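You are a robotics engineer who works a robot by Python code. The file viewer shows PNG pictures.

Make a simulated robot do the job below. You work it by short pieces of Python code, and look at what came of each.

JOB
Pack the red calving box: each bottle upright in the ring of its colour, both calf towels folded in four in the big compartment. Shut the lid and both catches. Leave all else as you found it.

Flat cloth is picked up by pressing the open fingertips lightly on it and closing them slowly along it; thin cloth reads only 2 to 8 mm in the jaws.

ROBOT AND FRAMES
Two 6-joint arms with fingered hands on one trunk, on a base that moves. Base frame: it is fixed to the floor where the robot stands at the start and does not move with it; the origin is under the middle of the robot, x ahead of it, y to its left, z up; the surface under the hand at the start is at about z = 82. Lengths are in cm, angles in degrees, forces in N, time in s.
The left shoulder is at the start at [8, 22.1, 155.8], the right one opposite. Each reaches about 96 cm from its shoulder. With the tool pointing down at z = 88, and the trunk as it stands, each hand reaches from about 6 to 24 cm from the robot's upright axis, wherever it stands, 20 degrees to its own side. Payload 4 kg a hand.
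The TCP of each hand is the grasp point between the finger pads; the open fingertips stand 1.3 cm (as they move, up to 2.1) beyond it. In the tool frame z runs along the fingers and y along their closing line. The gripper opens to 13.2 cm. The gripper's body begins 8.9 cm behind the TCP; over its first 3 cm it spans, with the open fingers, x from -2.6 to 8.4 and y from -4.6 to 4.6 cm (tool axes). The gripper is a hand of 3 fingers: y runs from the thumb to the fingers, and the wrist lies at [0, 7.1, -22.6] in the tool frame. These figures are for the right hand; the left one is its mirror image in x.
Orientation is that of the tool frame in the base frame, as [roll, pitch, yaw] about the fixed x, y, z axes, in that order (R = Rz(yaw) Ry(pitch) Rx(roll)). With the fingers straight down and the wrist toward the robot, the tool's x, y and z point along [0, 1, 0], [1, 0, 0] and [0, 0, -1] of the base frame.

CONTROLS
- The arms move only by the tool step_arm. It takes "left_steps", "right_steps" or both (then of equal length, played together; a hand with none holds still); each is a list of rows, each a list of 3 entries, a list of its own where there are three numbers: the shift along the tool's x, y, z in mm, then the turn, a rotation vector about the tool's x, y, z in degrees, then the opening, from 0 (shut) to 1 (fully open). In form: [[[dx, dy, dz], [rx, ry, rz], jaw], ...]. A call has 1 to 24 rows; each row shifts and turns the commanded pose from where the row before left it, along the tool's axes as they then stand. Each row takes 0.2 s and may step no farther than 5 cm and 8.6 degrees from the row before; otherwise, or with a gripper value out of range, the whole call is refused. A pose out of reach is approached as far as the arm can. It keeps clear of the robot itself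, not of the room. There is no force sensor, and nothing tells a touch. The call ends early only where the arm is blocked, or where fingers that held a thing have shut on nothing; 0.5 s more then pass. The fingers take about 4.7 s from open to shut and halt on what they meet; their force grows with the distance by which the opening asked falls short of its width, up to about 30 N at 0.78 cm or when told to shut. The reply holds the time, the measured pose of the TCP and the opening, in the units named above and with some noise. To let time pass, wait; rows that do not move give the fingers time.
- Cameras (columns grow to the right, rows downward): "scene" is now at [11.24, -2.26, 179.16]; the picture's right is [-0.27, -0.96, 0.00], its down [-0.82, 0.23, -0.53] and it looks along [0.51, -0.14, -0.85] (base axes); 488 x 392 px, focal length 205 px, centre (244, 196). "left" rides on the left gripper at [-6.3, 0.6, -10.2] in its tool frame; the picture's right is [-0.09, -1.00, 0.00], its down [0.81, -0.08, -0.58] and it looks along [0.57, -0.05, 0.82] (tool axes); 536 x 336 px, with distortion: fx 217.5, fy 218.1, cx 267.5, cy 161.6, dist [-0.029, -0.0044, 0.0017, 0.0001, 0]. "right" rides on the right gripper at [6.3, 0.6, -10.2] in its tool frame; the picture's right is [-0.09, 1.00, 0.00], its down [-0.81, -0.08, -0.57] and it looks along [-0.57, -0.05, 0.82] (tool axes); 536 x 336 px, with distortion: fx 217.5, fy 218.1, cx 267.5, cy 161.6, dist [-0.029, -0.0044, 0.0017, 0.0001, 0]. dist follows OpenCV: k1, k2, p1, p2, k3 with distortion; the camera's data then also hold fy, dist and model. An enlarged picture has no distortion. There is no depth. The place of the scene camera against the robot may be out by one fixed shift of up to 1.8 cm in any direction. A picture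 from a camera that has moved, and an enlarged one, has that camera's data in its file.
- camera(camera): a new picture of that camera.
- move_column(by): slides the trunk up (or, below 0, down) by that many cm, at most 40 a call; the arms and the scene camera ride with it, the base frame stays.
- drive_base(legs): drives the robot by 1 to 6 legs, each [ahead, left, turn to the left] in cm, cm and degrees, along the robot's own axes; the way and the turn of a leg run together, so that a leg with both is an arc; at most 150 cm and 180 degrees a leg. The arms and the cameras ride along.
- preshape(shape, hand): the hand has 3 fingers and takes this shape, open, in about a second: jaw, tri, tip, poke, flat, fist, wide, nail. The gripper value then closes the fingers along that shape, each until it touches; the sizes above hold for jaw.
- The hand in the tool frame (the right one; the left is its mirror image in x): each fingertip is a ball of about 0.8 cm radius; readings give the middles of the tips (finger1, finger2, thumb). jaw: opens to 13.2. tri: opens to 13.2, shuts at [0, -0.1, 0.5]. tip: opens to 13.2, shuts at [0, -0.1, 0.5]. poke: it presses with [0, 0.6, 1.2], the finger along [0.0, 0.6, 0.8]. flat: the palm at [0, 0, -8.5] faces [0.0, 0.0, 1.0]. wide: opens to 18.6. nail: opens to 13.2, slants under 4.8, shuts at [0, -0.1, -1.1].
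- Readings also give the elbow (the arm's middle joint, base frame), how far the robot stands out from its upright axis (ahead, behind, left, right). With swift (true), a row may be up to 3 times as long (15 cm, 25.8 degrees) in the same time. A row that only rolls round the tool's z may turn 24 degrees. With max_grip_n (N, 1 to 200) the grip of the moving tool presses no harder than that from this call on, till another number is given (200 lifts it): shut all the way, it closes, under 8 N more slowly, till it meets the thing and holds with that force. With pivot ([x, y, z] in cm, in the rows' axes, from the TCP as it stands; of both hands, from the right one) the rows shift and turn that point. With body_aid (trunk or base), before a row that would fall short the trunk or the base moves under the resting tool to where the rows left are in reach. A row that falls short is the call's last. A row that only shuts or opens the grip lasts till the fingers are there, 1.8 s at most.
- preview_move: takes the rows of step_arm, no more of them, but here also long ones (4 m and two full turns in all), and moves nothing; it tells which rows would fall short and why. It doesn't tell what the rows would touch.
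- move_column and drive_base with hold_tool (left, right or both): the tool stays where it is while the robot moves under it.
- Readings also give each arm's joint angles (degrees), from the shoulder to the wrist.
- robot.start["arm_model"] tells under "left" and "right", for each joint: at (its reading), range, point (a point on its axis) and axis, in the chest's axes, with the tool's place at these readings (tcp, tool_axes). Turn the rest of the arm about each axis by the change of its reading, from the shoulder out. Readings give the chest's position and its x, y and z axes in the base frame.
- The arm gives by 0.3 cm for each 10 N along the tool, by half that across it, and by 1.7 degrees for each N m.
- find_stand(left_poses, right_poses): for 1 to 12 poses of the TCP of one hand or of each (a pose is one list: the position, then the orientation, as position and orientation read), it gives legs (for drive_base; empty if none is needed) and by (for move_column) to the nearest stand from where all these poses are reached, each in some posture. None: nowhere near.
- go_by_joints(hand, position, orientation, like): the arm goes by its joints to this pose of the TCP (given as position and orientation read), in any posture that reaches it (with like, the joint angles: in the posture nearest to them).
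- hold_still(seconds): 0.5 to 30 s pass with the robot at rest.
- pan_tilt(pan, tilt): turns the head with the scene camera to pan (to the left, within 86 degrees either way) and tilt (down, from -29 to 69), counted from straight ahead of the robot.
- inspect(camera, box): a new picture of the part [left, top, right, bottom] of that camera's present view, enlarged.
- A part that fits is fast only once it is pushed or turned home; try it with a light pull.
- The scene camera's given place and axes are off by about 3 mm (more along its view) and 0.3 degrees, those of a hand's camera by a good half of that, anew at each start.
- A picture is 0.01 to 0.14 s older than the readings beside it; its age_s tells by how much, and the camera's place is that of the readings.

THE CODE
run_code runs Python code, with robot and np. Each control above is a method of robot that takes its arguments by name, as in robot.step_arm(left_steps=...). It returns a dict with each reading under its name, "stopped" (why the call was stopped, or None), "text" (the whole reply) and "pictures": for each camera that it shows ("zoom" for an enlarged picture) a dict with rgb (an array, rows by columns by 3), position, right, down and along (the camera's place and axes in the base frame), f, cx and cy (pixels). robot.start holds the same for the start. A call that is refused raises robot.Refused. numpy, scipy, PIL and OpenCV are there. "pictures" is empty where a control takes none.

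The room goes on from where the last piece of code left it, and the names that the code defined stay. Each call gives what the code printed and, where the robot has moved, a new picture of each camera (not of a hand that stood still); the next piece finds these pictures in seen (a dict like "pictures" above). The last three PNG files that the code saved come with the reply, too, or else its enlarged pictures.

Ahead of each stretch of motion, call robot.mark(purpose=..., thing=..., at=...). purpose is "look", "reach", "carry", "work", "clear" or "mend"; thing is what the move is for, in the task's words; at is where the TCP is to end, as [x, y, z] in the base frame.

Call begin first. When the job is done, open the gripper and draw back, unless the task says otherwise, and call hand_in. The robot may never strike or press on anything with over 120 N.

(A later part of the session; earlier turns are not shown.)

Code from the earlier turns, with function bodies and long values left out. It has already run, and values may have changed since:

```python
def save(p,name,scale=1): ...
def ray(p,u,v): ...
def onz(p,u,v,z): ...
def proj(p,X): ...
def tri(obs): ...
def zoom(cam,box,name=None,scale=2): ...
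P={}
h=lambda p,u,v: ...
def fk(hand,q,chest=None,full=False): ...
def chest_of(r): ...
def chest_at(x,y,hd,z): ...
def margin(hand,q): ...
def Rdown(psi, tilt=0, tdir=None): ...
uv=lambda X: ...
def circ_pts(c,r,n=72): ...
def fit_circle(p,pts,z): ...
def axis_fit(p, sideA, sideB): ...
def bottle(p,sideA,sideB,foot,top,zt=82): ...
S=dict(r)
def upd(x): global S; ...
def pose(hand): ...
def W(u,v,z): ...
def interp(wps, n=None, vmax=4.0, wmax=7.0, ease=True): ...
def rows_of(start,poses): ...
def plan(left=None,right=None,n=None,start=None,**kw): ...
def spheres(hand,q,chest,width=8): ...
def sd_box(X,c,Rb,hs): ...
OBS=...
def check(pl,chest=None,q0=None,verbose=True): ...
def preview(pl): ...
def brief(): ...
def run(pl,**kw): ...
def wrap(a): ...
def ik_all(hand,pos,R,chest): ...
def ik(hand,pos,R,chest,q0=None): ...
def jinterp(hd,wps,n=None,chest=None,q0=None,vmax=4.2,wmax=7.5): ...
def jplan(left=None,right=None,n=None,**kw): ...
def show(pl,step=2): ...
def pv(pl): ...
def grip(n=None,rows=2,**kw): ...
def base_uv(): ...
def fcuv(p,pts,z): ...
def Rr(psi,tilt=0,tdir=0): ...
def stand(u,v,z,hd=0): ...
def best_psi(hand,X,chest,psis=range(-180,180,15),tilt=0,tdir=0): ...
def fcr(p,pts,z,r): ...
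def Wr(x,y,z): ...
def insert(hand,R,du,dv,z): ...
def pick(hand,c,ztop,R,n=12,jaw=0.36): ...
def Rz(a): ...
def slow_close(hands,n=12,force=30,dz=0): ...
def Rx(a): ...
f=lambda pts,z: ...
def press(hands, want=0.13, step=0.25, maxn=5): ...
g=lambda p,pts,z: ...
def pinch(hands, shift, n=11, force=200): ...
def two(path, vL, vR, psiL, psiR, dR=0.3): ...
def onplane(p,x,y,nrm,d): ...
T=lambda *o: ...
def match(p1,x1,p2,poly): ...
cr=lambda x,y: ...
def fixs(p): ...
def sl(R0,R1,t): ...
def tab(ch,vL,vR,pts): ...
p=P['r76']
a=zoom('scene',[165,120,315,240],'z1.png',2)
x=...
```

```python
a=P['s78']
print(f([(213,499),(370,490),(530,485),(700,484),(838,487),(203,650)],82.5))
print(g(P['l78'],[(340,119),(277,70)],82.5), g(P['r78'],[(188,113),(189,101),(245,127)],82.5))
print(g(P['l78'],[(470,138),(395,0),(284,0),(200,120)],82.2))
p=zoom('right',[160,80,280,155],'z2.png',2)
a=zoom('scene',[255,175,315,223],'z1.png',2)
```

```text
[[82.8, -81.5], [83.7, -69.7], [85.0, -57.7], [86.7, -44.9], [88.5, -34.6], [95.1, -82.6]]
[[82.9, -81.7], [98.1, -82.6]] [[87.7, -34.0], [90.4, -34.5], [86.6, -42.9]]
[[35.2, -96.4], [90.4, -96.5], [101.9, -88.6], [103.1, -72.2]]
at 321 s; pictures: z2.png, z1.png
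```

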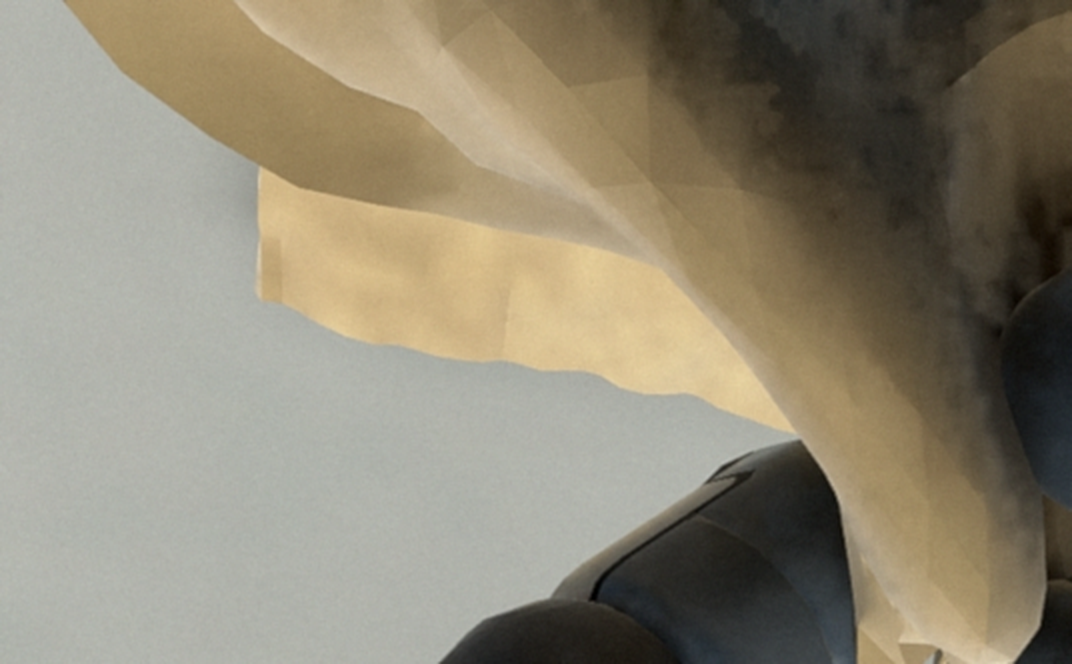

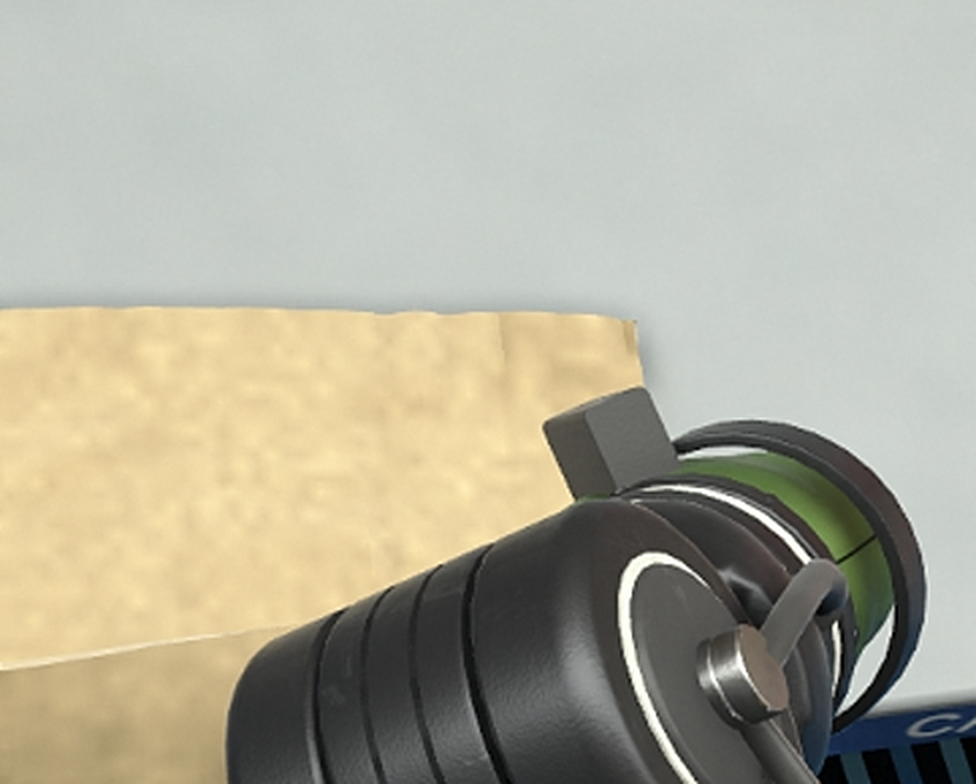

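```python
Lp=[(101,-81.5,98.6,22),(95,-81.2,97.2,21),(89.5,-80.9,93.4,19),(85.8,-80.7,89,17),(83.9,-80.6,85.7,15)]
Rp=[(102.5,-44.6,99.3,21,103),(98,-44.4,98,17,99),(93,-44.1,94.2,12,95),(89.6,-43.9,89.3,6,90),(87.9,-43.8,85.3,2,87)]
pl=plan(left=[(W(u,v,z),Rr(-150,t_,0),0) for u,v,z,t_ in Lp],right=[(W(u,v,z),Rr(ps,t_,0),0) for u,v,z,t_,ps in Rp],vmax=2.4,wmax=4)
check(pl); ok=pv(pl)
print([round(float(np.linalg.norm(x[0]-y[0])),1) for x,y in zip(pl['left'][1],pl['right'][1])])
```

```text
left 13 rows ikerr 0.00 margin 17 jump 6 q [ -15.   11.    0.   78.  -41.  -50. -116.] {'table': (4.7, 'hand(0, 2.4, -4.5)', 12), 'box': (76.3, 'wrist', 12), 'lid': (80.9, 'wrist', 12)}
right 13 rows ikerr 0.00 margin 18 jump 8 q [ -7.  21.   0.  66. -39. -93. -80.] {'table': (5.0, 'hand(0, 2.4, -4.5)', 12), 'box': (41.9, 'hand(0, -3, -9)', 12), 'lid': (47.4, 'hand(0, -3, -9)', 12)}
preview ok
[37.0, 37.0, 36.9, 36.9, 36.9, 36.9, 36.9, 36.9, 37.0, 37.0, 37.0, 37.0, 37.0]
at 321 s; pictures: scene
```

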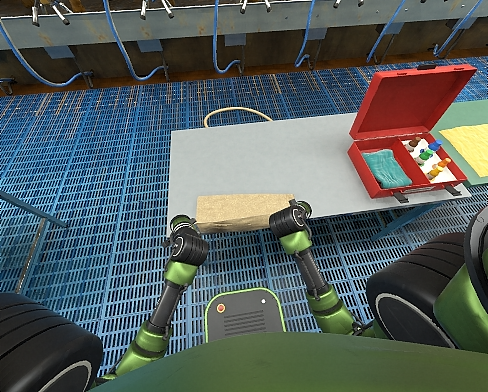

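```python
robot.mark(purpose='work',thing='beige calf towel',at=W(87.9,-43.8,85.3).round(1).tolist())
run(pl); brief()
a=zoom('scene',[175,150,315,262],'z1.png',2); P['s79']=a
for c_ in ('left','right'):
    x=robot.camera(camera=c_); P[c_[0]+'79']=x['pictures'][c_]; save(x['pictures'][c_],c_[0]+'h.png',2)
```

```text
left err [-0.35  0.03 -0.25] 0.3 deg
right err [-0.44  0.01 -0.34] 0.5 deg
t 324.6 stopped None base [152.67, -49.26, -173.8] chest z 146.37
  left uvz [ 83.55 -80.57  85.45] ori [-167.2, -7.4, 125.7] w 0.0 q [ -15.    9.    0.   80.  -40.  -51. -117.]
  right uvz [ 87.46 -43.79  84.96] ori [179.6, 1.6, 3.6] w 0.11 q [ -7.  20.   0.  68. -39. -94. -80.]
at 325 s; pictures: scene, right, left, z1.png, lh.png, rh.png
```

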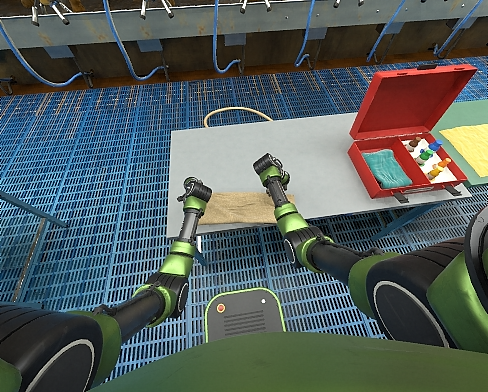

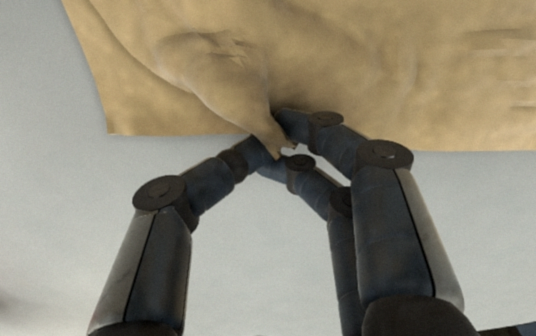

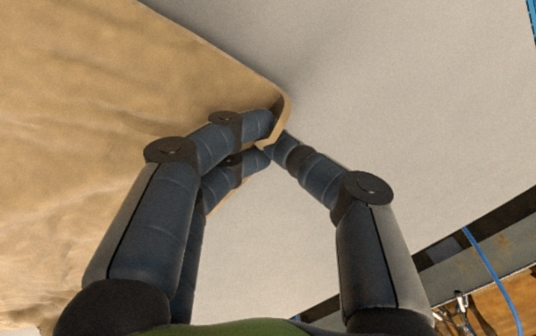

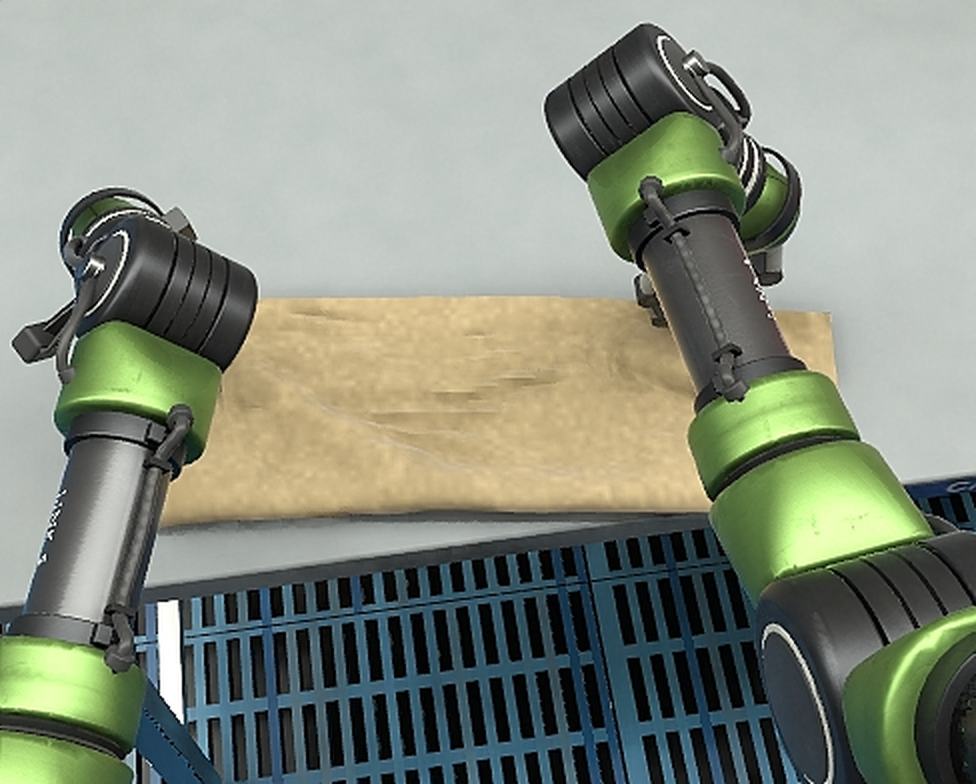

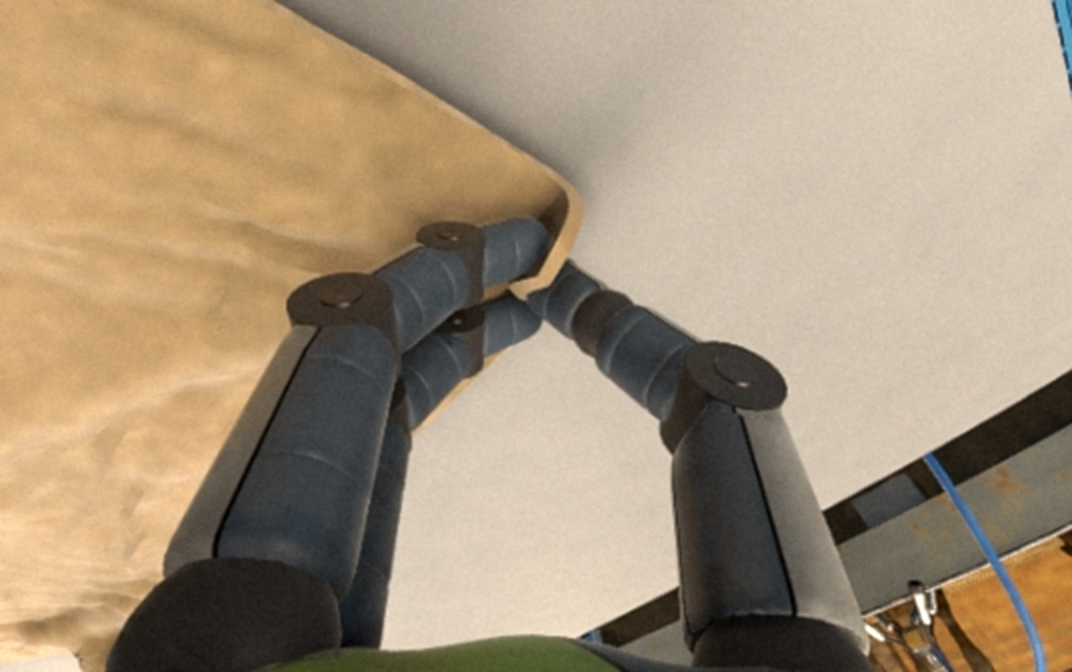

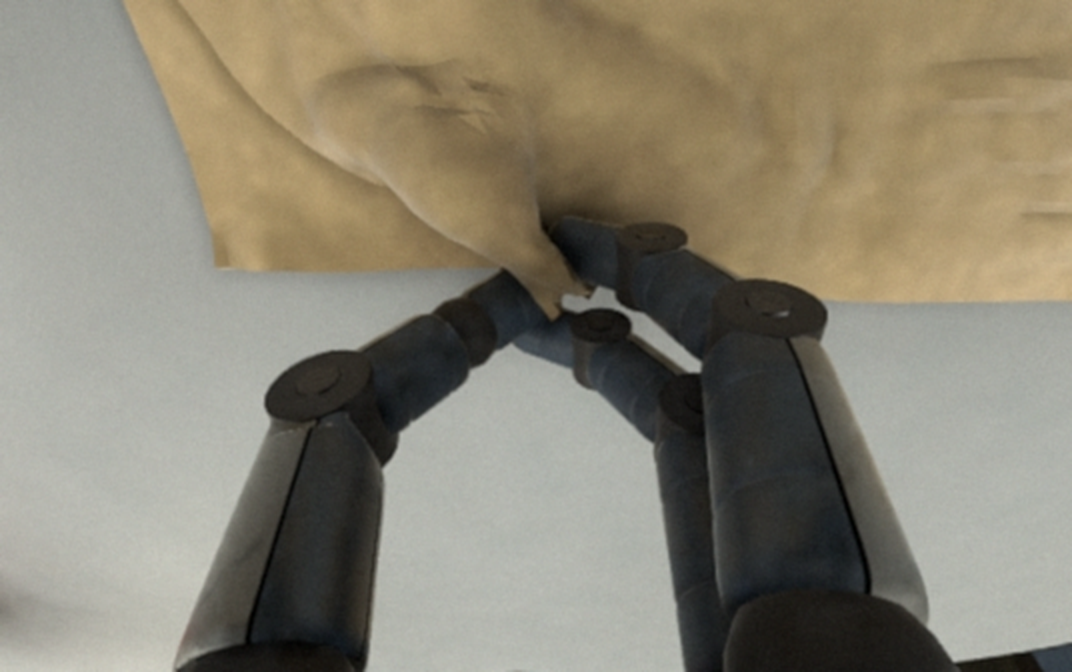

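```python
a=P['s79']
print('far edge z82.5',f([(270,299),(450,296),(630,299),(831,313)],82.5)); print('far edge z84.3',f([(270,299),(450,296),(630,299)],84.3))
print('fold z83.2',f([(170,526),(300,514),(500,511),(700,514)],83.2))
print(g(P['r79'],[(108,133),(230,135),(62,0)],82.5), g(P['r79'],[(420,150),(530,151)],84.2),g(P['r79'],[(420,150),(530,151)],82.5))
print(S['right_fingertips'],S['left_fingertips'])
```

```text
far edge z82.5 [[81.8, -73.6], [83.4, -60.9], [85.5, -48.3], [88.7, -34.4]]
far edge z84.3 [[82.9, -73.4], [84.5, -61.0], [86.5, -48.6]]
fold z83.2 [[98.4, -81.1], [98.8, -72.7], [100.4, -59.9], [102.5, -47.1]]
[[88.7, -33.4], [87.3, -41.3], [95.8, -35.1]] [[85.5, -52.9], [84.3, -60.3]] [[84.1, -54.2], [82.8, -62.8]]
[[1.23, 1.3, 0.51], [-1.18, 0.03, 0.21], [-0.03, -0.3, 0.09]] [[-1.28, 0.46, 0.56], [1.26, 0.44, 0.59], [0.06, -0.54, 0.4]]
at 325 s; pictures: none, as the robot has not moved
```

```python
for ch,nm in ((chest_of(S),'here'),(stand(131,-34.5,146.4),'inline')):
  for z,ps,tl in ((83.9,-96,0),(88,-96,0),(100,-120,8),(110,-140,15),(116,-150,18)):
    q,e=ik('left',W(93.4,-58.6,z),Rr(ps,tl,0),ch); print(nm,z,ps,q.round(0),round(e,1),round(margin('left',q)))
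```

```text
here 83.9 -96 [-40.  36.   0.  39. -33. -99. -54.] 0 16
here 88 -96 [ -40.   33.    0.   52.  -34. -107.  -60.] 0 8
here 100 -120 [ -43.   25.    0.   85.  -47. -108.  -90.] 0 7
here 110 -140 [ -46.   23.    0.  102.  -52. -103. -114.] 0 12
here 116 -150 [ -46.   25.    0.  109.  -52. -101. -127.] 0 14
inline 83.9 -96 [-10. -14.   0. 106. -40. -94. -88.] 0 21
inline 88 -96 [-10. -14.   0. 113. -40. -99. -93.] 0 16
inline 100 -120 [ -10.  -20.    0.  137.  -38.  -92. -118.] 0 10
inline 110 -140 [  -7.  -20.    0.  153.  -30.  -88. -140.] 0 -6
inline 116 -150 [  -5.  -15.    0.  161.  -23.  -93. -155.] 0 -14
at 325 s; pictures: none, as the robot has not moved
```

```python
for xyz in ((27,-60,104),(32,-50,104),(35,-45,105)):
  for ps in (72,85,100):
    for tl in (0,15):
      q,e=ik('right',Wr(*xyz),Rr(ps,tl,-30),chest_of(S)); print(xyz,ps,tl,q.round(0),round(e,1),round(margin('right',q)))
```

```text
(27, -60, 104) 72 0 [  56.    6.    0.  120.  -31.  -97. -140.] 0 18
(27, -60, 104) 72 15 [  60.   -2.    0.  127.  -22.  -85. -133.] 0 20
(27, -60, 104) 85 0 [  58.    5.    0.  122.  -23.  -92. -151.] 0 21
(27, -60, 104) 85 15 [  62.   -4.    0.  128.  -14.  -78. -146.] 0 19
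(27, -60, 104) 100 0 [  60.    3.    0.  123.  -13.  -88. -164.] 0 8
(27, -60, 104) 100 15 [  65.   -5.    0.  129.   -3.  -73. -162.] 0 10
(32, -50, 104) 72 0 [  39.    1.    0.  126.  -39. -106. -129.] 0 9
(32, -50, 104) 72 15 [  41.   -9.    0.  134.  -34.  -93. -119.] 0 13
(32, -50, 104) 85 0 [  40.   -1.    0.  129.  -32. -100. -139.] 0 15
(32, -50, 104) 85 15 [  43.  -11.    0.  136.  -28.  -84. -130.] 0 11
(32, -50, 104) 100 0 [  43.   -3.    0.  131.  -23.  -93. -151.] 0 16
(32, -50, 104) 100 15 [  45.  -14.    0.  137.  -19.  -76. -145.] 0 10
(35, -45, 105) 72 0 [  29.    1.    0.  128.  -43. -113. -124.] 0 2
(35, -45, 105) 72 15 [  29.   -9.    0.  136.  -40. -100. -113.] 0 11
(35, -45, 105) 85 0 [  30.   -1.    0.  130.  -37. -106. -133.] 0 9
(35, -45, 105) 85 15 [  30.  -11.    0.  137.  -35.  -91. -122.] 0 10
(35, -45, 105) 100 0 [  32.   -3.    0.  133.  -29.  -99. -145.] 0 14
(35, -45, 105) 100 15 [  32.  -14.    0.  139.  -28.  -82. -135.] 0 8
at 325 s; pictures: none, as the robot has not moved
```

```python
pL,RL=pose('left'); pR,RR=pose('right')
rel=plan(left=[(pL+W(-0.5,0,0.9),RL,0.28)],right=[(pR+W(0.15,1.4,0.1),RR,0.28)],n=7,ease=False)
check(rel)
st={'left':(pL+W(-0.5,0,0.9),RL,0.28),'right':(pR+W(0.15,1.4,0.1),RR,0.28)}
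nx=plan(left=[(W(83,-80.3,91),Rr(-146,13,0),0.4),(W(87,-71,94),Rr(-124,7,0),0.55),(W(93.4,-58.6,89.5),Rr(-96.5),0.62)],
        right=[(W(88,-41.5,91),Rr(87,2,0),0.36),(W(97,-32,99),Rr(87,4,0),0.4),(Wr(32,-50,104),Rr(88,5,-30),0.4)],start=st)
check(nx)
print([round(float(np.linalg.norm(x[0]-y[0])),1) for x,y in zip(nx['left'][1],nx['right'][1])])
```

```text
left 7 rows ikerr 0.00 margin 54 jump 1 q [ -15.   11.    0.   80.  -40.  -51. -118.] {'table': (4.6, 'hand(0, 2.532, -4.5)', 0), 'box': (76.3, 'wrist', 0), 'lid': (80.6, 'wrist', 6)}
right 7 rows ikerr 0.00 margin 22 jump 2 q [ -6.  20.   0.  68. -39. -93. -81.] {'table': (4.7, 'hand(0, 2.532, -4.5)', 0), 'box': (40.5, 'hand(0, -3, -9)', 6), 'lid': (46.0, 'hand(0, -3, -9)', 6)}
left 13 rows ikerr 0.00 margin 6 jump 8 q [ -40.   33.    0.   55.  -35. -109.  -62.] {'table': (7.2, 'hand(0, 3.4674555186289857, -4.5)', 0), 'box': (53.5, 'wrist', 12), 'lid': (57.6, 'wrist', 12)}
right 13 rows ikerr 0.00 margin 10 jump 8 q [  41.   -5.    0.  132.  -29.  -94. -139.] {'table': (7.3, 'hand(0, 3.422613575459827, -4.5)', 0), 'box': (28.7, 'hand(0, -3.7199999999999998, -4.5)', 10), 'lid': (44.3, 'hand(0, -3.7168043635662222, -4.5)', 5)}
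[38.6, 39.1, 39.9, 40.6, 41.4, 42.0, 42.6, 43.6, 44.7, 45.8, 47.2, 48.6, 49.2]
at 325 s; pictures: none, as the robot has not moved
```

```python
robot.mark(purpose='clear',thing='beige calf towel',at=Wr(32,-50,104).round(1).tolist())
run(rel)
nx=plan(left=[(W(83,-80.3,91),Rr(-146,13,0),0.4),(W(87,-71,94),Rr(-124,7,0),0.55),(W(93.4,-58.6,89.5),Rr(-97,3,-30),0.62)],
        right=[(W(88,-41.5,91),Rr(87,2,0),0.36),(W(97,-32,99),Rr(87,4,0),0.4),(Wr(32,-50,104),Rr(88,5,-30),0.4)])
if pv(nx):
    robot.mark(purpose='reach',thing='beige calf towel',at=W(93.4,-58.6,84).round(1).tolist())
    run(nx)
brief()
a=zoom('scene',[175,150,315,262],'z1.png',2); P['s80']=a
x=robot.camera(camera='left'); P['l80']=x['pictures']['left']; save(P['l80'],'lh.png',2)
```

```text
left err [-0.05  0.   -0.05] 0.1 deg
right err [0.06 0.04 0.07] 0.1 deg
preview ok
left err [0.04 0.09 0.02] 0.2 deg
right err [-0.05  0.    0.13] 0.1 deg
t 330.3 stopped None base [152.67, -49.26, -173.8] chest z 146.37
  left uvz [ 93.44 -58.51  89.52] ori [178.8, -2.6, 179.9] w 8.21 q [ -40.   29.    0.   62.  -35. -109.  -62.]
  right uvz [114.27 -16.45 104.13] ori [-177.6, 4.3, 4.8] w 5.14 q [  42.   -5.    0.  133.  -29.  -94. -139.]
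at 330 s; pictures: scene, right, left, z1.png, lh.png
```

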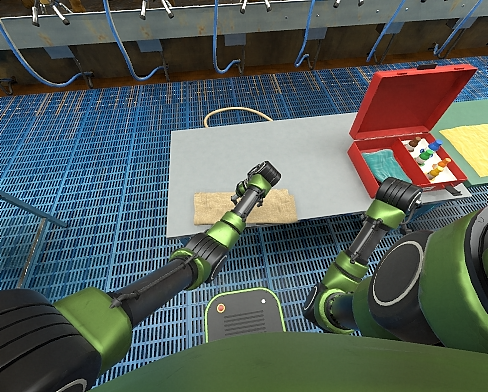

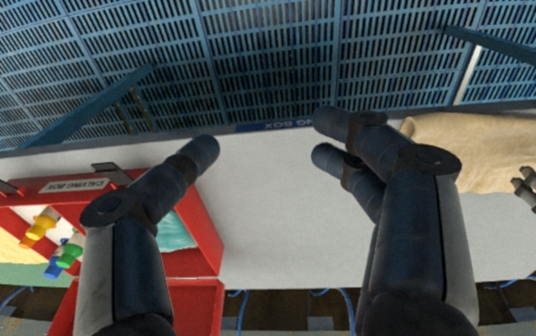

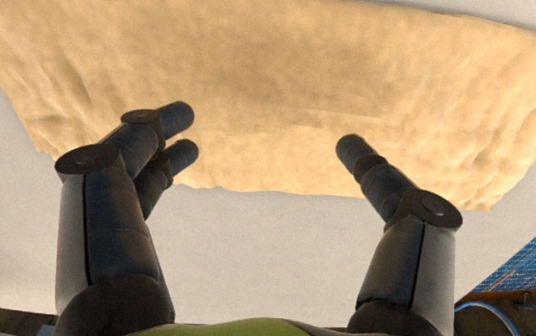

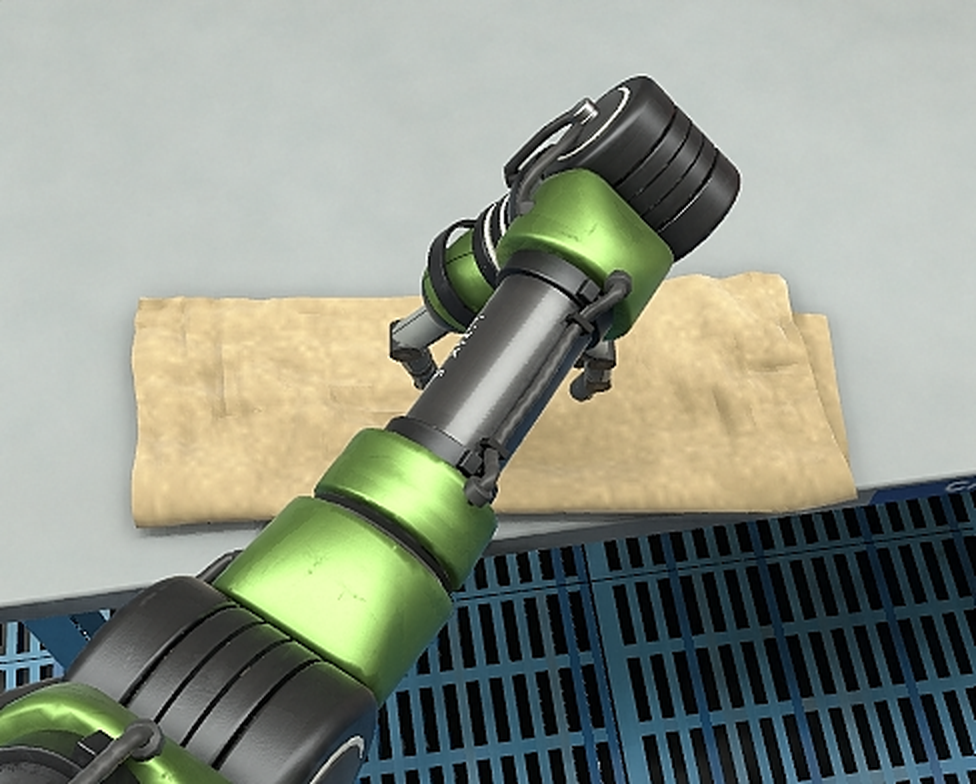

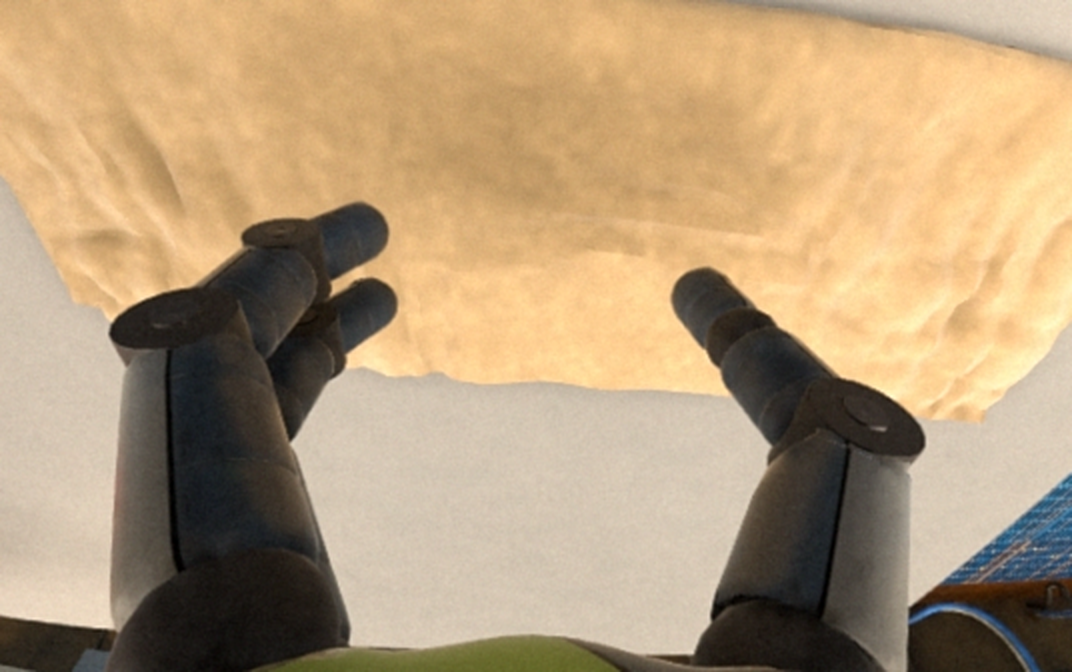

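```python
a=P['s80']
c_=np.array(f([(138,298),(135,526),(783,275),(828,315),(856,496),(400,297),(560,513)],82.9)); print(c_)
print(g(P['l80'],[(492,211),(37,151),(260,190),(380,3),(535,30)],82.9))
Lm=(c_[0]+c_[1])/2; Rm=((c_[2]+c_[3])/2+c_[4])/2; print(Lm,Rm,(Lm+Rm)/2,np.degrees(np.arctan2(*(Rm-Lm))),np.linalg.norm(Rm-Lm))
```

```text
[[ 80.7 -82.7]
 [ 98.  -83.3]
 [ 85.4 -37.1]
 [ 89.1 -34.8]
 [102.7 -36.6]
 [ 83.3 -64.3]
 [101.  -55.9]]
[[80.0, -84.4], [89.1, -35.1], [83.7, -57.3], [99.9, -65.5], [98.7, -76.7]]
[ 89.35 -83.  ] [ 94.97 -36.28] [ 92.16 -59.64] 6.864531302539392 47.06236553765652
at 330 s; pictures: none, as the robot has not moved
```

```python
robot.mark(purpose='reach',thing='beige calf towel',at=W(92.2,-59.6,83.9).round(1).tolist())
pl=plan(left=[(W(92.3,-59.5,86),Rr(-97),0.62),(W(92.2,-59.6,83.9),Rr(-97),0.62)],vmax=2.0); check(pl)
if pv(pl): run(pl)
CMD={'left':83.9}
print(S['left_position'],S['left_width'],S['left_fingertips'],S['left_orientation'])
```

```text
left 4 rows ikerr 0.00 margin 8 jump 7 q [-38.  37.   0.  38. -33. -98. -56.] {'table': (3.6, 'hand(0, 4.446, -4.5)', 3), 'box': (52.7, 'wrist', 3), 'lid': (57.6, 'wrist', 2)}
preview ok
left err [-0.04  0.03  0.14] 0.2 deg
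[98.48, -48.41, 84.04] 8.21 [[-1.23, 4.92, 0.59], [1.22, 4.97, 0.51], [-0.01, -4.86, 0.38]] [179.9, -0.2, 179.7]
at 332 s; pictures: scene, left
```

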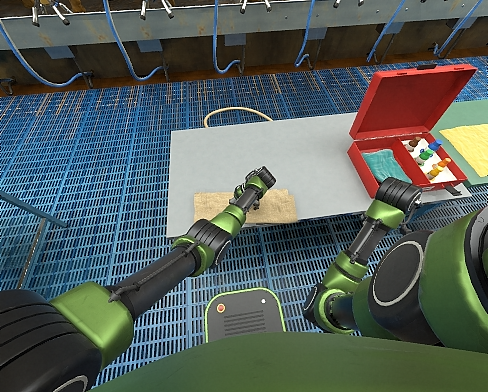

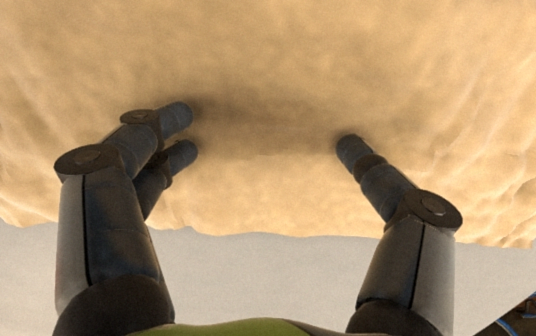

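```python
robot.mark(purpose='work',thing='beige calf towel',at=W(92.2,-59.6,83.9).round(1).tolist())
grip(200,rows=3,left=0); print(S['left_fingertips'],uv(pose('left')[0]))
a=zoom('scene',[175,150,315,262],'z1.png',2); P['s81']=a
x=robot.camera(camera='left'); P['l81']=x['pictures']['left']; save(P['l81'],'lh.png',2)
```

```text
grip {'left': 0.56} None
[[-1.16, 0.81, 0.42], [1.17, 0.68, 0.72], [-0.01, -1.46, 0.39]] [ 92.11 -59.53  84.08]
at 337 s; pictures: scene, left, z1.png, lh.png
```

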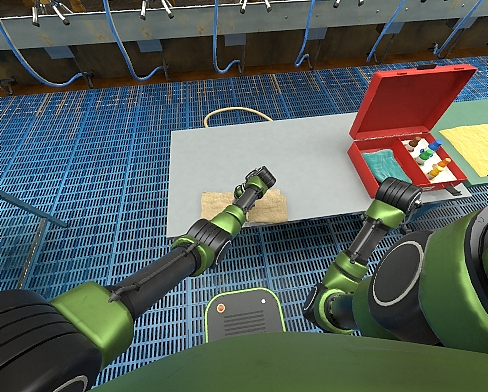

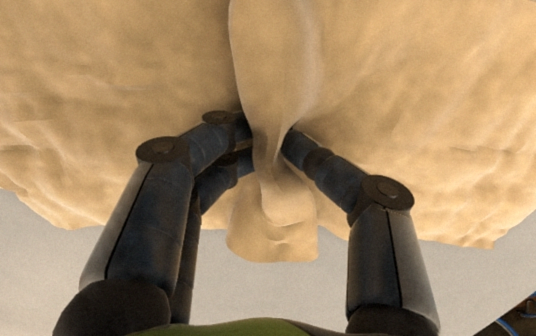

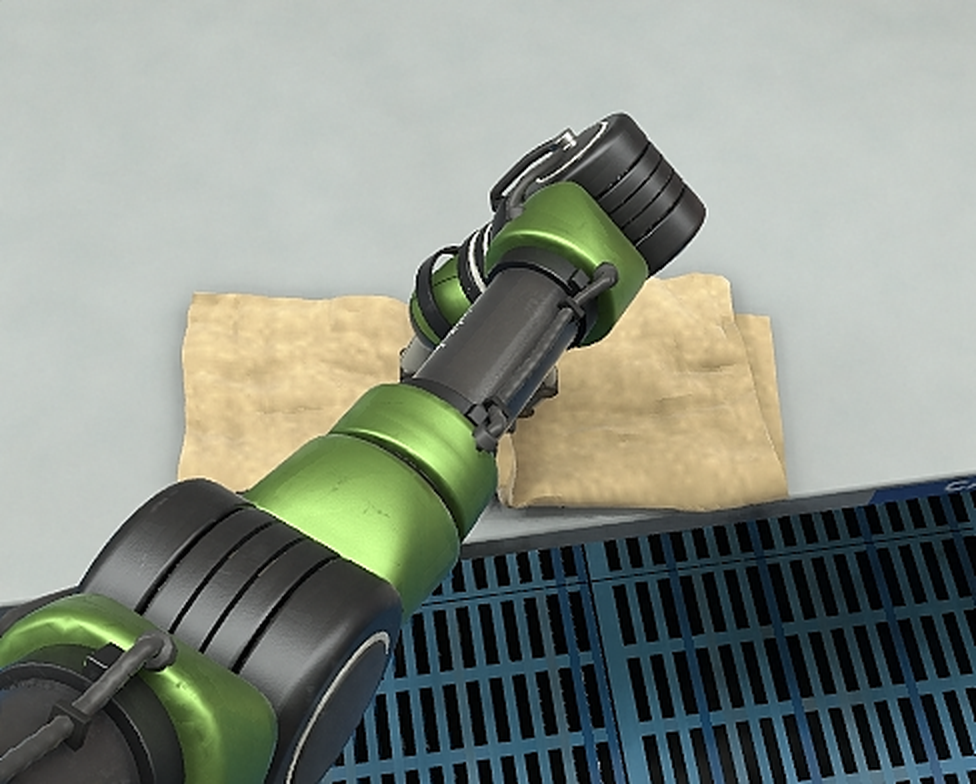

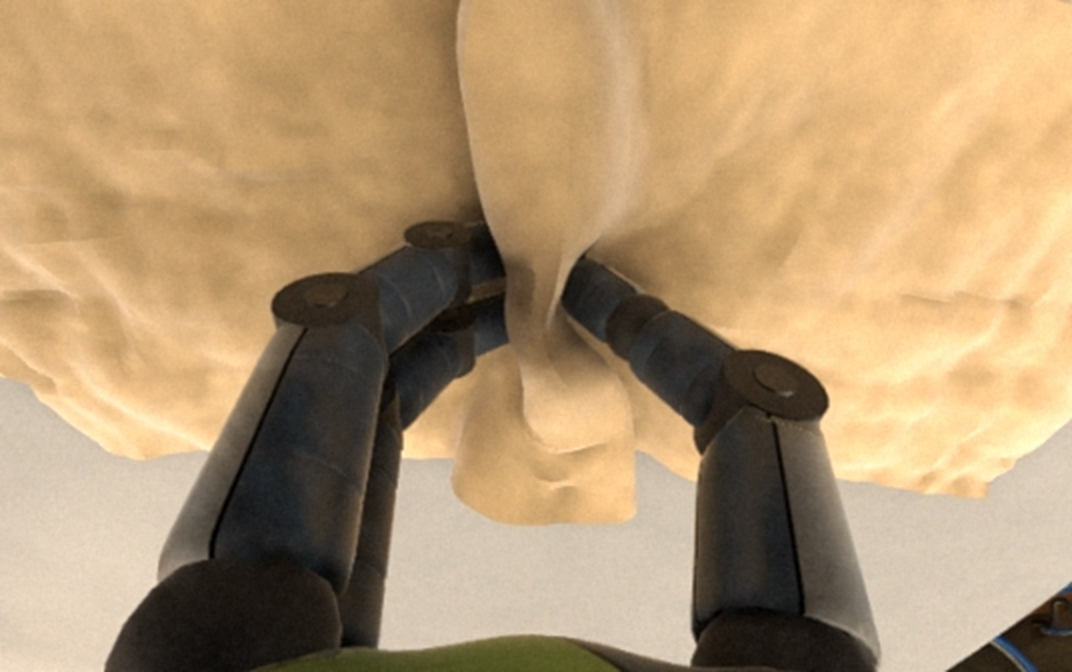

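```python
pl=plan(left=[(W(92.2,-59.6,92),Rr(-104,4,-20),0),(W(92.4,-59.6,102),Rr(-120,10,-10),0),(W(93.5,-59.3,111),Rr(-143,16,0),0),(W(95,-59,117),Rr(-160,19,0),0)],vmax=2.8,wmax=6); check(pl)
if pv(pl):
    robot.mark(purpose='work',thing='beige calf towel',at=W(95,-59,117).round(1).tolist())
    run(pl)
brief(); print(S['left_fingertips'])
a=zoom('scene',[185,120,325,232],'z1.png',2); P['s82']=a
x=robot.camera(camera='left'); P['l82']=x['pictures']['left']; save(P['l82'],'lh.png',2)
x=robot.camera(camera='right'); P['r82']=x['pictures']['right']; save(P['r82'],'rh.png',2)
```

```text
left 15 rows ikerr 0.00 margin 7 jump 10 q [ -47.   23.    0.  115.  -49.  -97. -136.] {'table': (5.3, 'hand(0, 2.4, -4.5)', 0), 'box': (53.3, 'wrist', 0), 'lid': (58.0, 'wrist', 0)}
preview ok
left err [-0.05 -0.02 -0.12] 0.3 deg
t 341.2 stopped None base [152.67, -49.26, -173.8] chest z 146.37
  left uvz [ 94.95 -59.02 116.88] ori [-162.2, -6.1, 115.6] w 0.59 q [ -47.   22.    0.  116.  -50.  -98. -136.]
  right uvz [114.3  -16.47 104.1 ] ori [-177.6, 4.2, 4.8] w 5.14 q [  42.   -5.    0.  133.  -29.  -94. -139.]
[[-1.16, 0.81, 0.42], [1.2, 0.58, 0.46], [-0.01, -1.39, 0.33]]
at 343 s; pictures: scene, left, z1.png, lh.png, rh.png
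```

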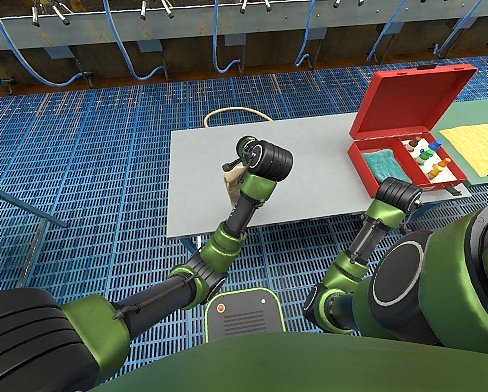

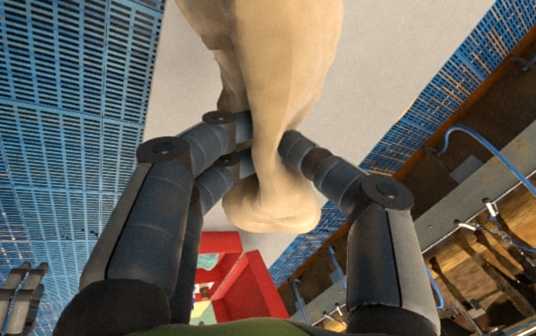

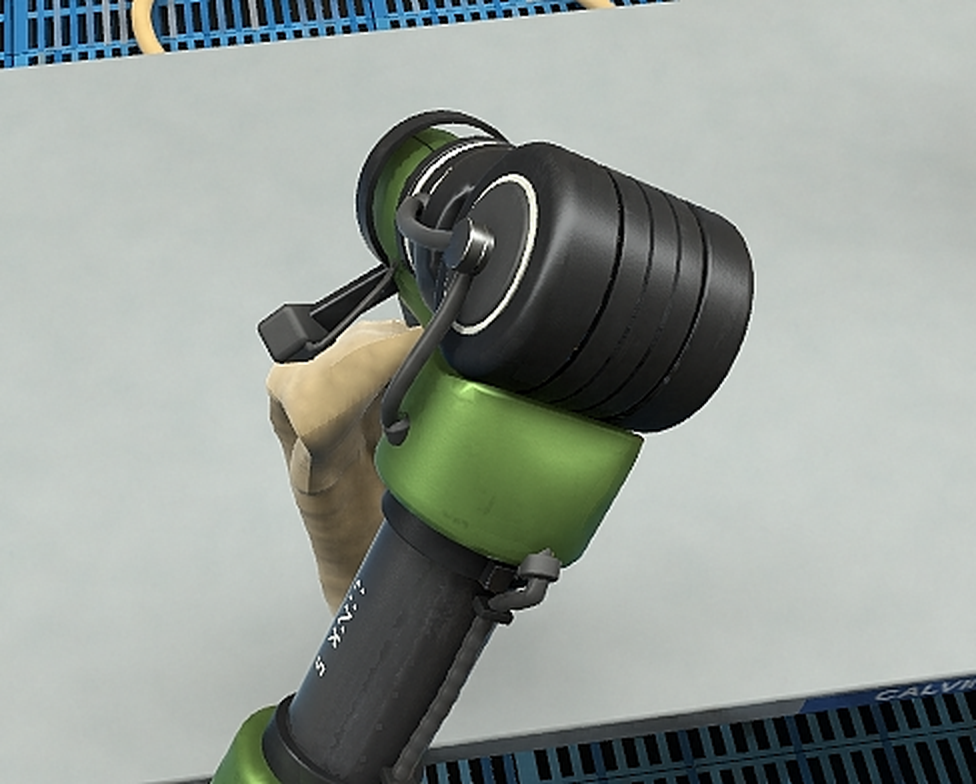

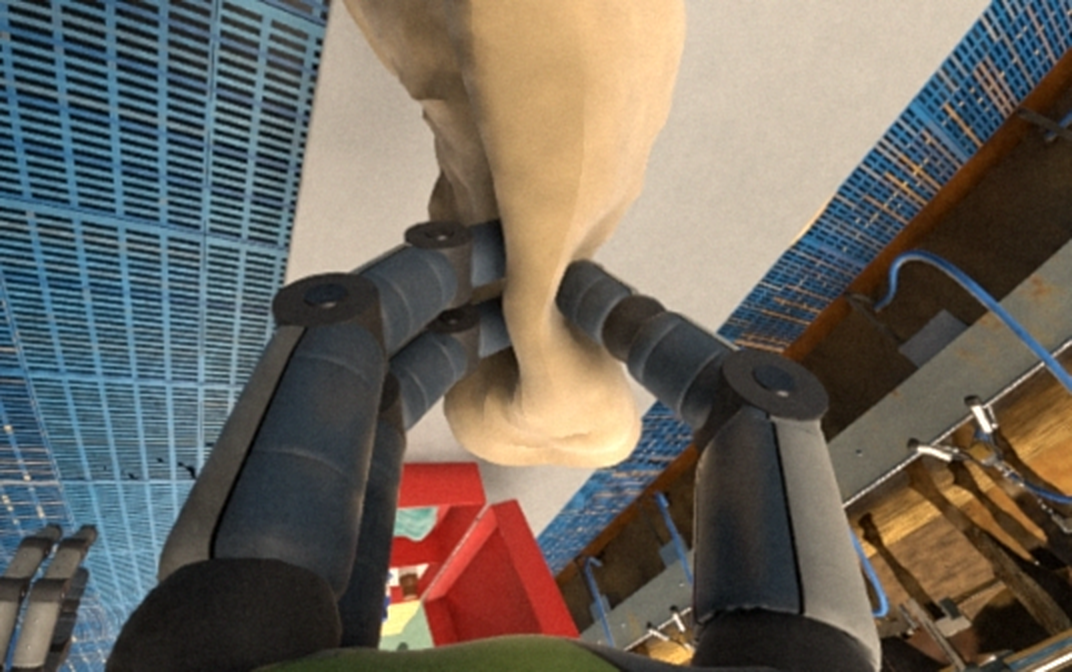

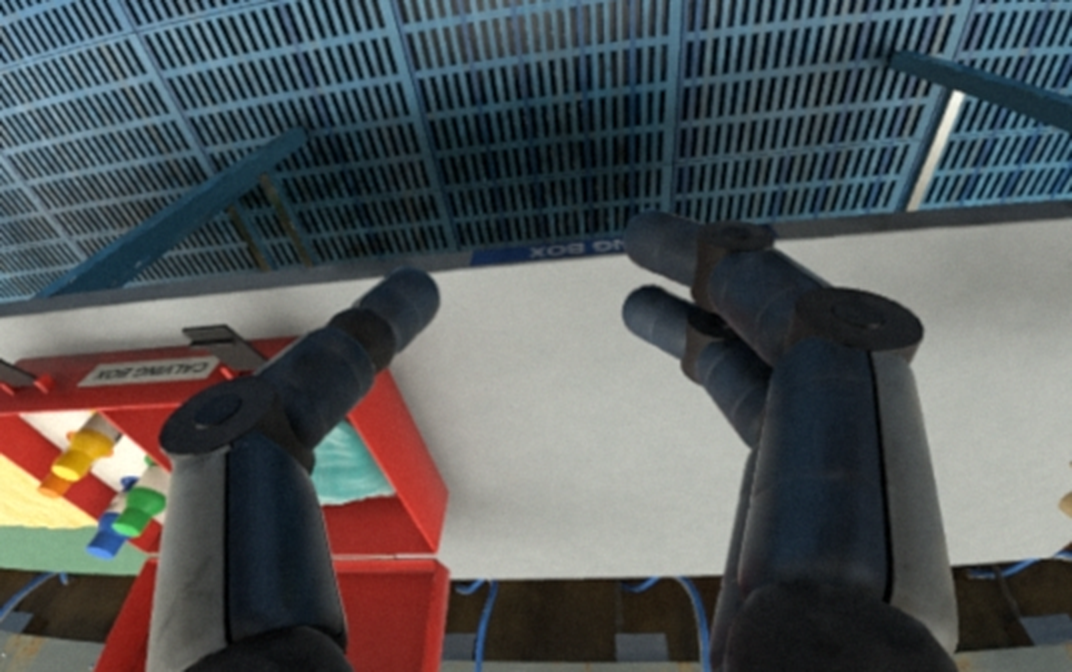

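```python
b0=base_uv(); tgt=np.array([127.4,-3.9])
for s_ in (0.5,0.75,1.0):
    bb=b0[:2]+(tgt-b0[:2])*s_; ch=stand(bb[0],bb[1],146.4)
    for hd in ('left','right'):
        cl={}
        for nm,c_,rad in spheres(hd,np.array(S[hd+'_joint angles'],float),ch,5):
            for on,ob in OBS.items():
                d_=sd_box(c_,*ob)-rad
                if on not in cl or d_<cl[on][0]: cl[on]=(round(float(d_),1),nm)
        print(s_,hd,cl)
dW=W(tgt[0],tgt[1],0)-W(b0[0],b0[1],0); hh=np.radians(S['robot x, y, heading'][2])
leg=[dW[0]*np.cos(hh)+dW[1]*np.sin(hh),-dW[0]*np.sin(hh)+dW[1]*np.cos(hh),180-b0[2]]; print(leg)
```

```text
0.5 left {'table': (26.9, 'elbow'), 'box': (40.1, 'hand(0, 3.65, -4.5)'), 'lid': (37.7, 'hand(0, -3.65, -4.5)')}
0.5 right {'table': (24.1, 'hand(0, 3.65, -4.5)'), 'box': (18.0, 'hand(0, 3.65, -4.5)'), 'lid': (38.7, 'hand(0, 3.65, -4.5)')}
0.75 left {'table': (25.3, 'elbow'), 'box': (31.0, 'hand(0, 3.65, -4.5)'), 'lid': (22.6, 'hand(0, -3.65, -4.5)')}
0.75 right {'table': (24.0, 'hand(0, 3.65, -4.5)'), 'box': (16.6, 'hand(0, 3.65, -4.5)'), 'lid': (34.1, 'hand(0, 3.65, -4.5)')}
1.0 left {'table': (24.2, 'elbow'), 'box': (22.9, 'elbow'), 'lid': (11.4, 'hand(0, -3.65, -4.5)')}
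1.0 right {'table': (24.0, 'hand(0, 3.65, -4.5)'), 'box': (16.3, 'hand(0, 3.65, -4.5)'), 'lid': (29.5, 'hand(0, 3.65, -4.5)')}
[np.float64(19.027796920755584), np.float64(-62.672047243457335), np.float64(0.5)]
at 343 s; pictures: none, as the robot has not moved
```

```python
robot.mark(purpose='carry',thing='beige calf towel',at=W(76.5,3.8,117).round(1).tolist())
x=upd(robot.drive_base(legs=[[18.8,-62.7,0.5]])); print(x['stopped']); brief(); print(base_uv())
a=zoom('scene',[185,110,375,262],'z1.png',2); P['s83']=a
x=robot.camera(camera='left'); P['l83']=x['pictures']['left']; save(P['l83'],'lh.png',2)
x=robot.camera(camera='right'); P['r83']=x['pictures']['right']; save(P['r83'],'rh.png',2)
```

```text
None
t 347.2 stopped None base [127.15, 11.07, -173.3] chest z 146.37
  left uvz [ 76.3    3.18 116.92] ori [-162.2, -6.2, 115.8] w 0.59 q [ -47.   22.    0.  116.  -50.  -98. -136.]
  right uvz [ 95.43  45.95 104.16] ori [-177.5, 4.3, 5.1] w 5.14 q [  42.   -6.    0.  133.  -29.  -94. -139.]
[ 127.57   -3.84 -180.  ]
at 349 s; pictures: scene, right, left, z1.png, lh.png, rh.png
```

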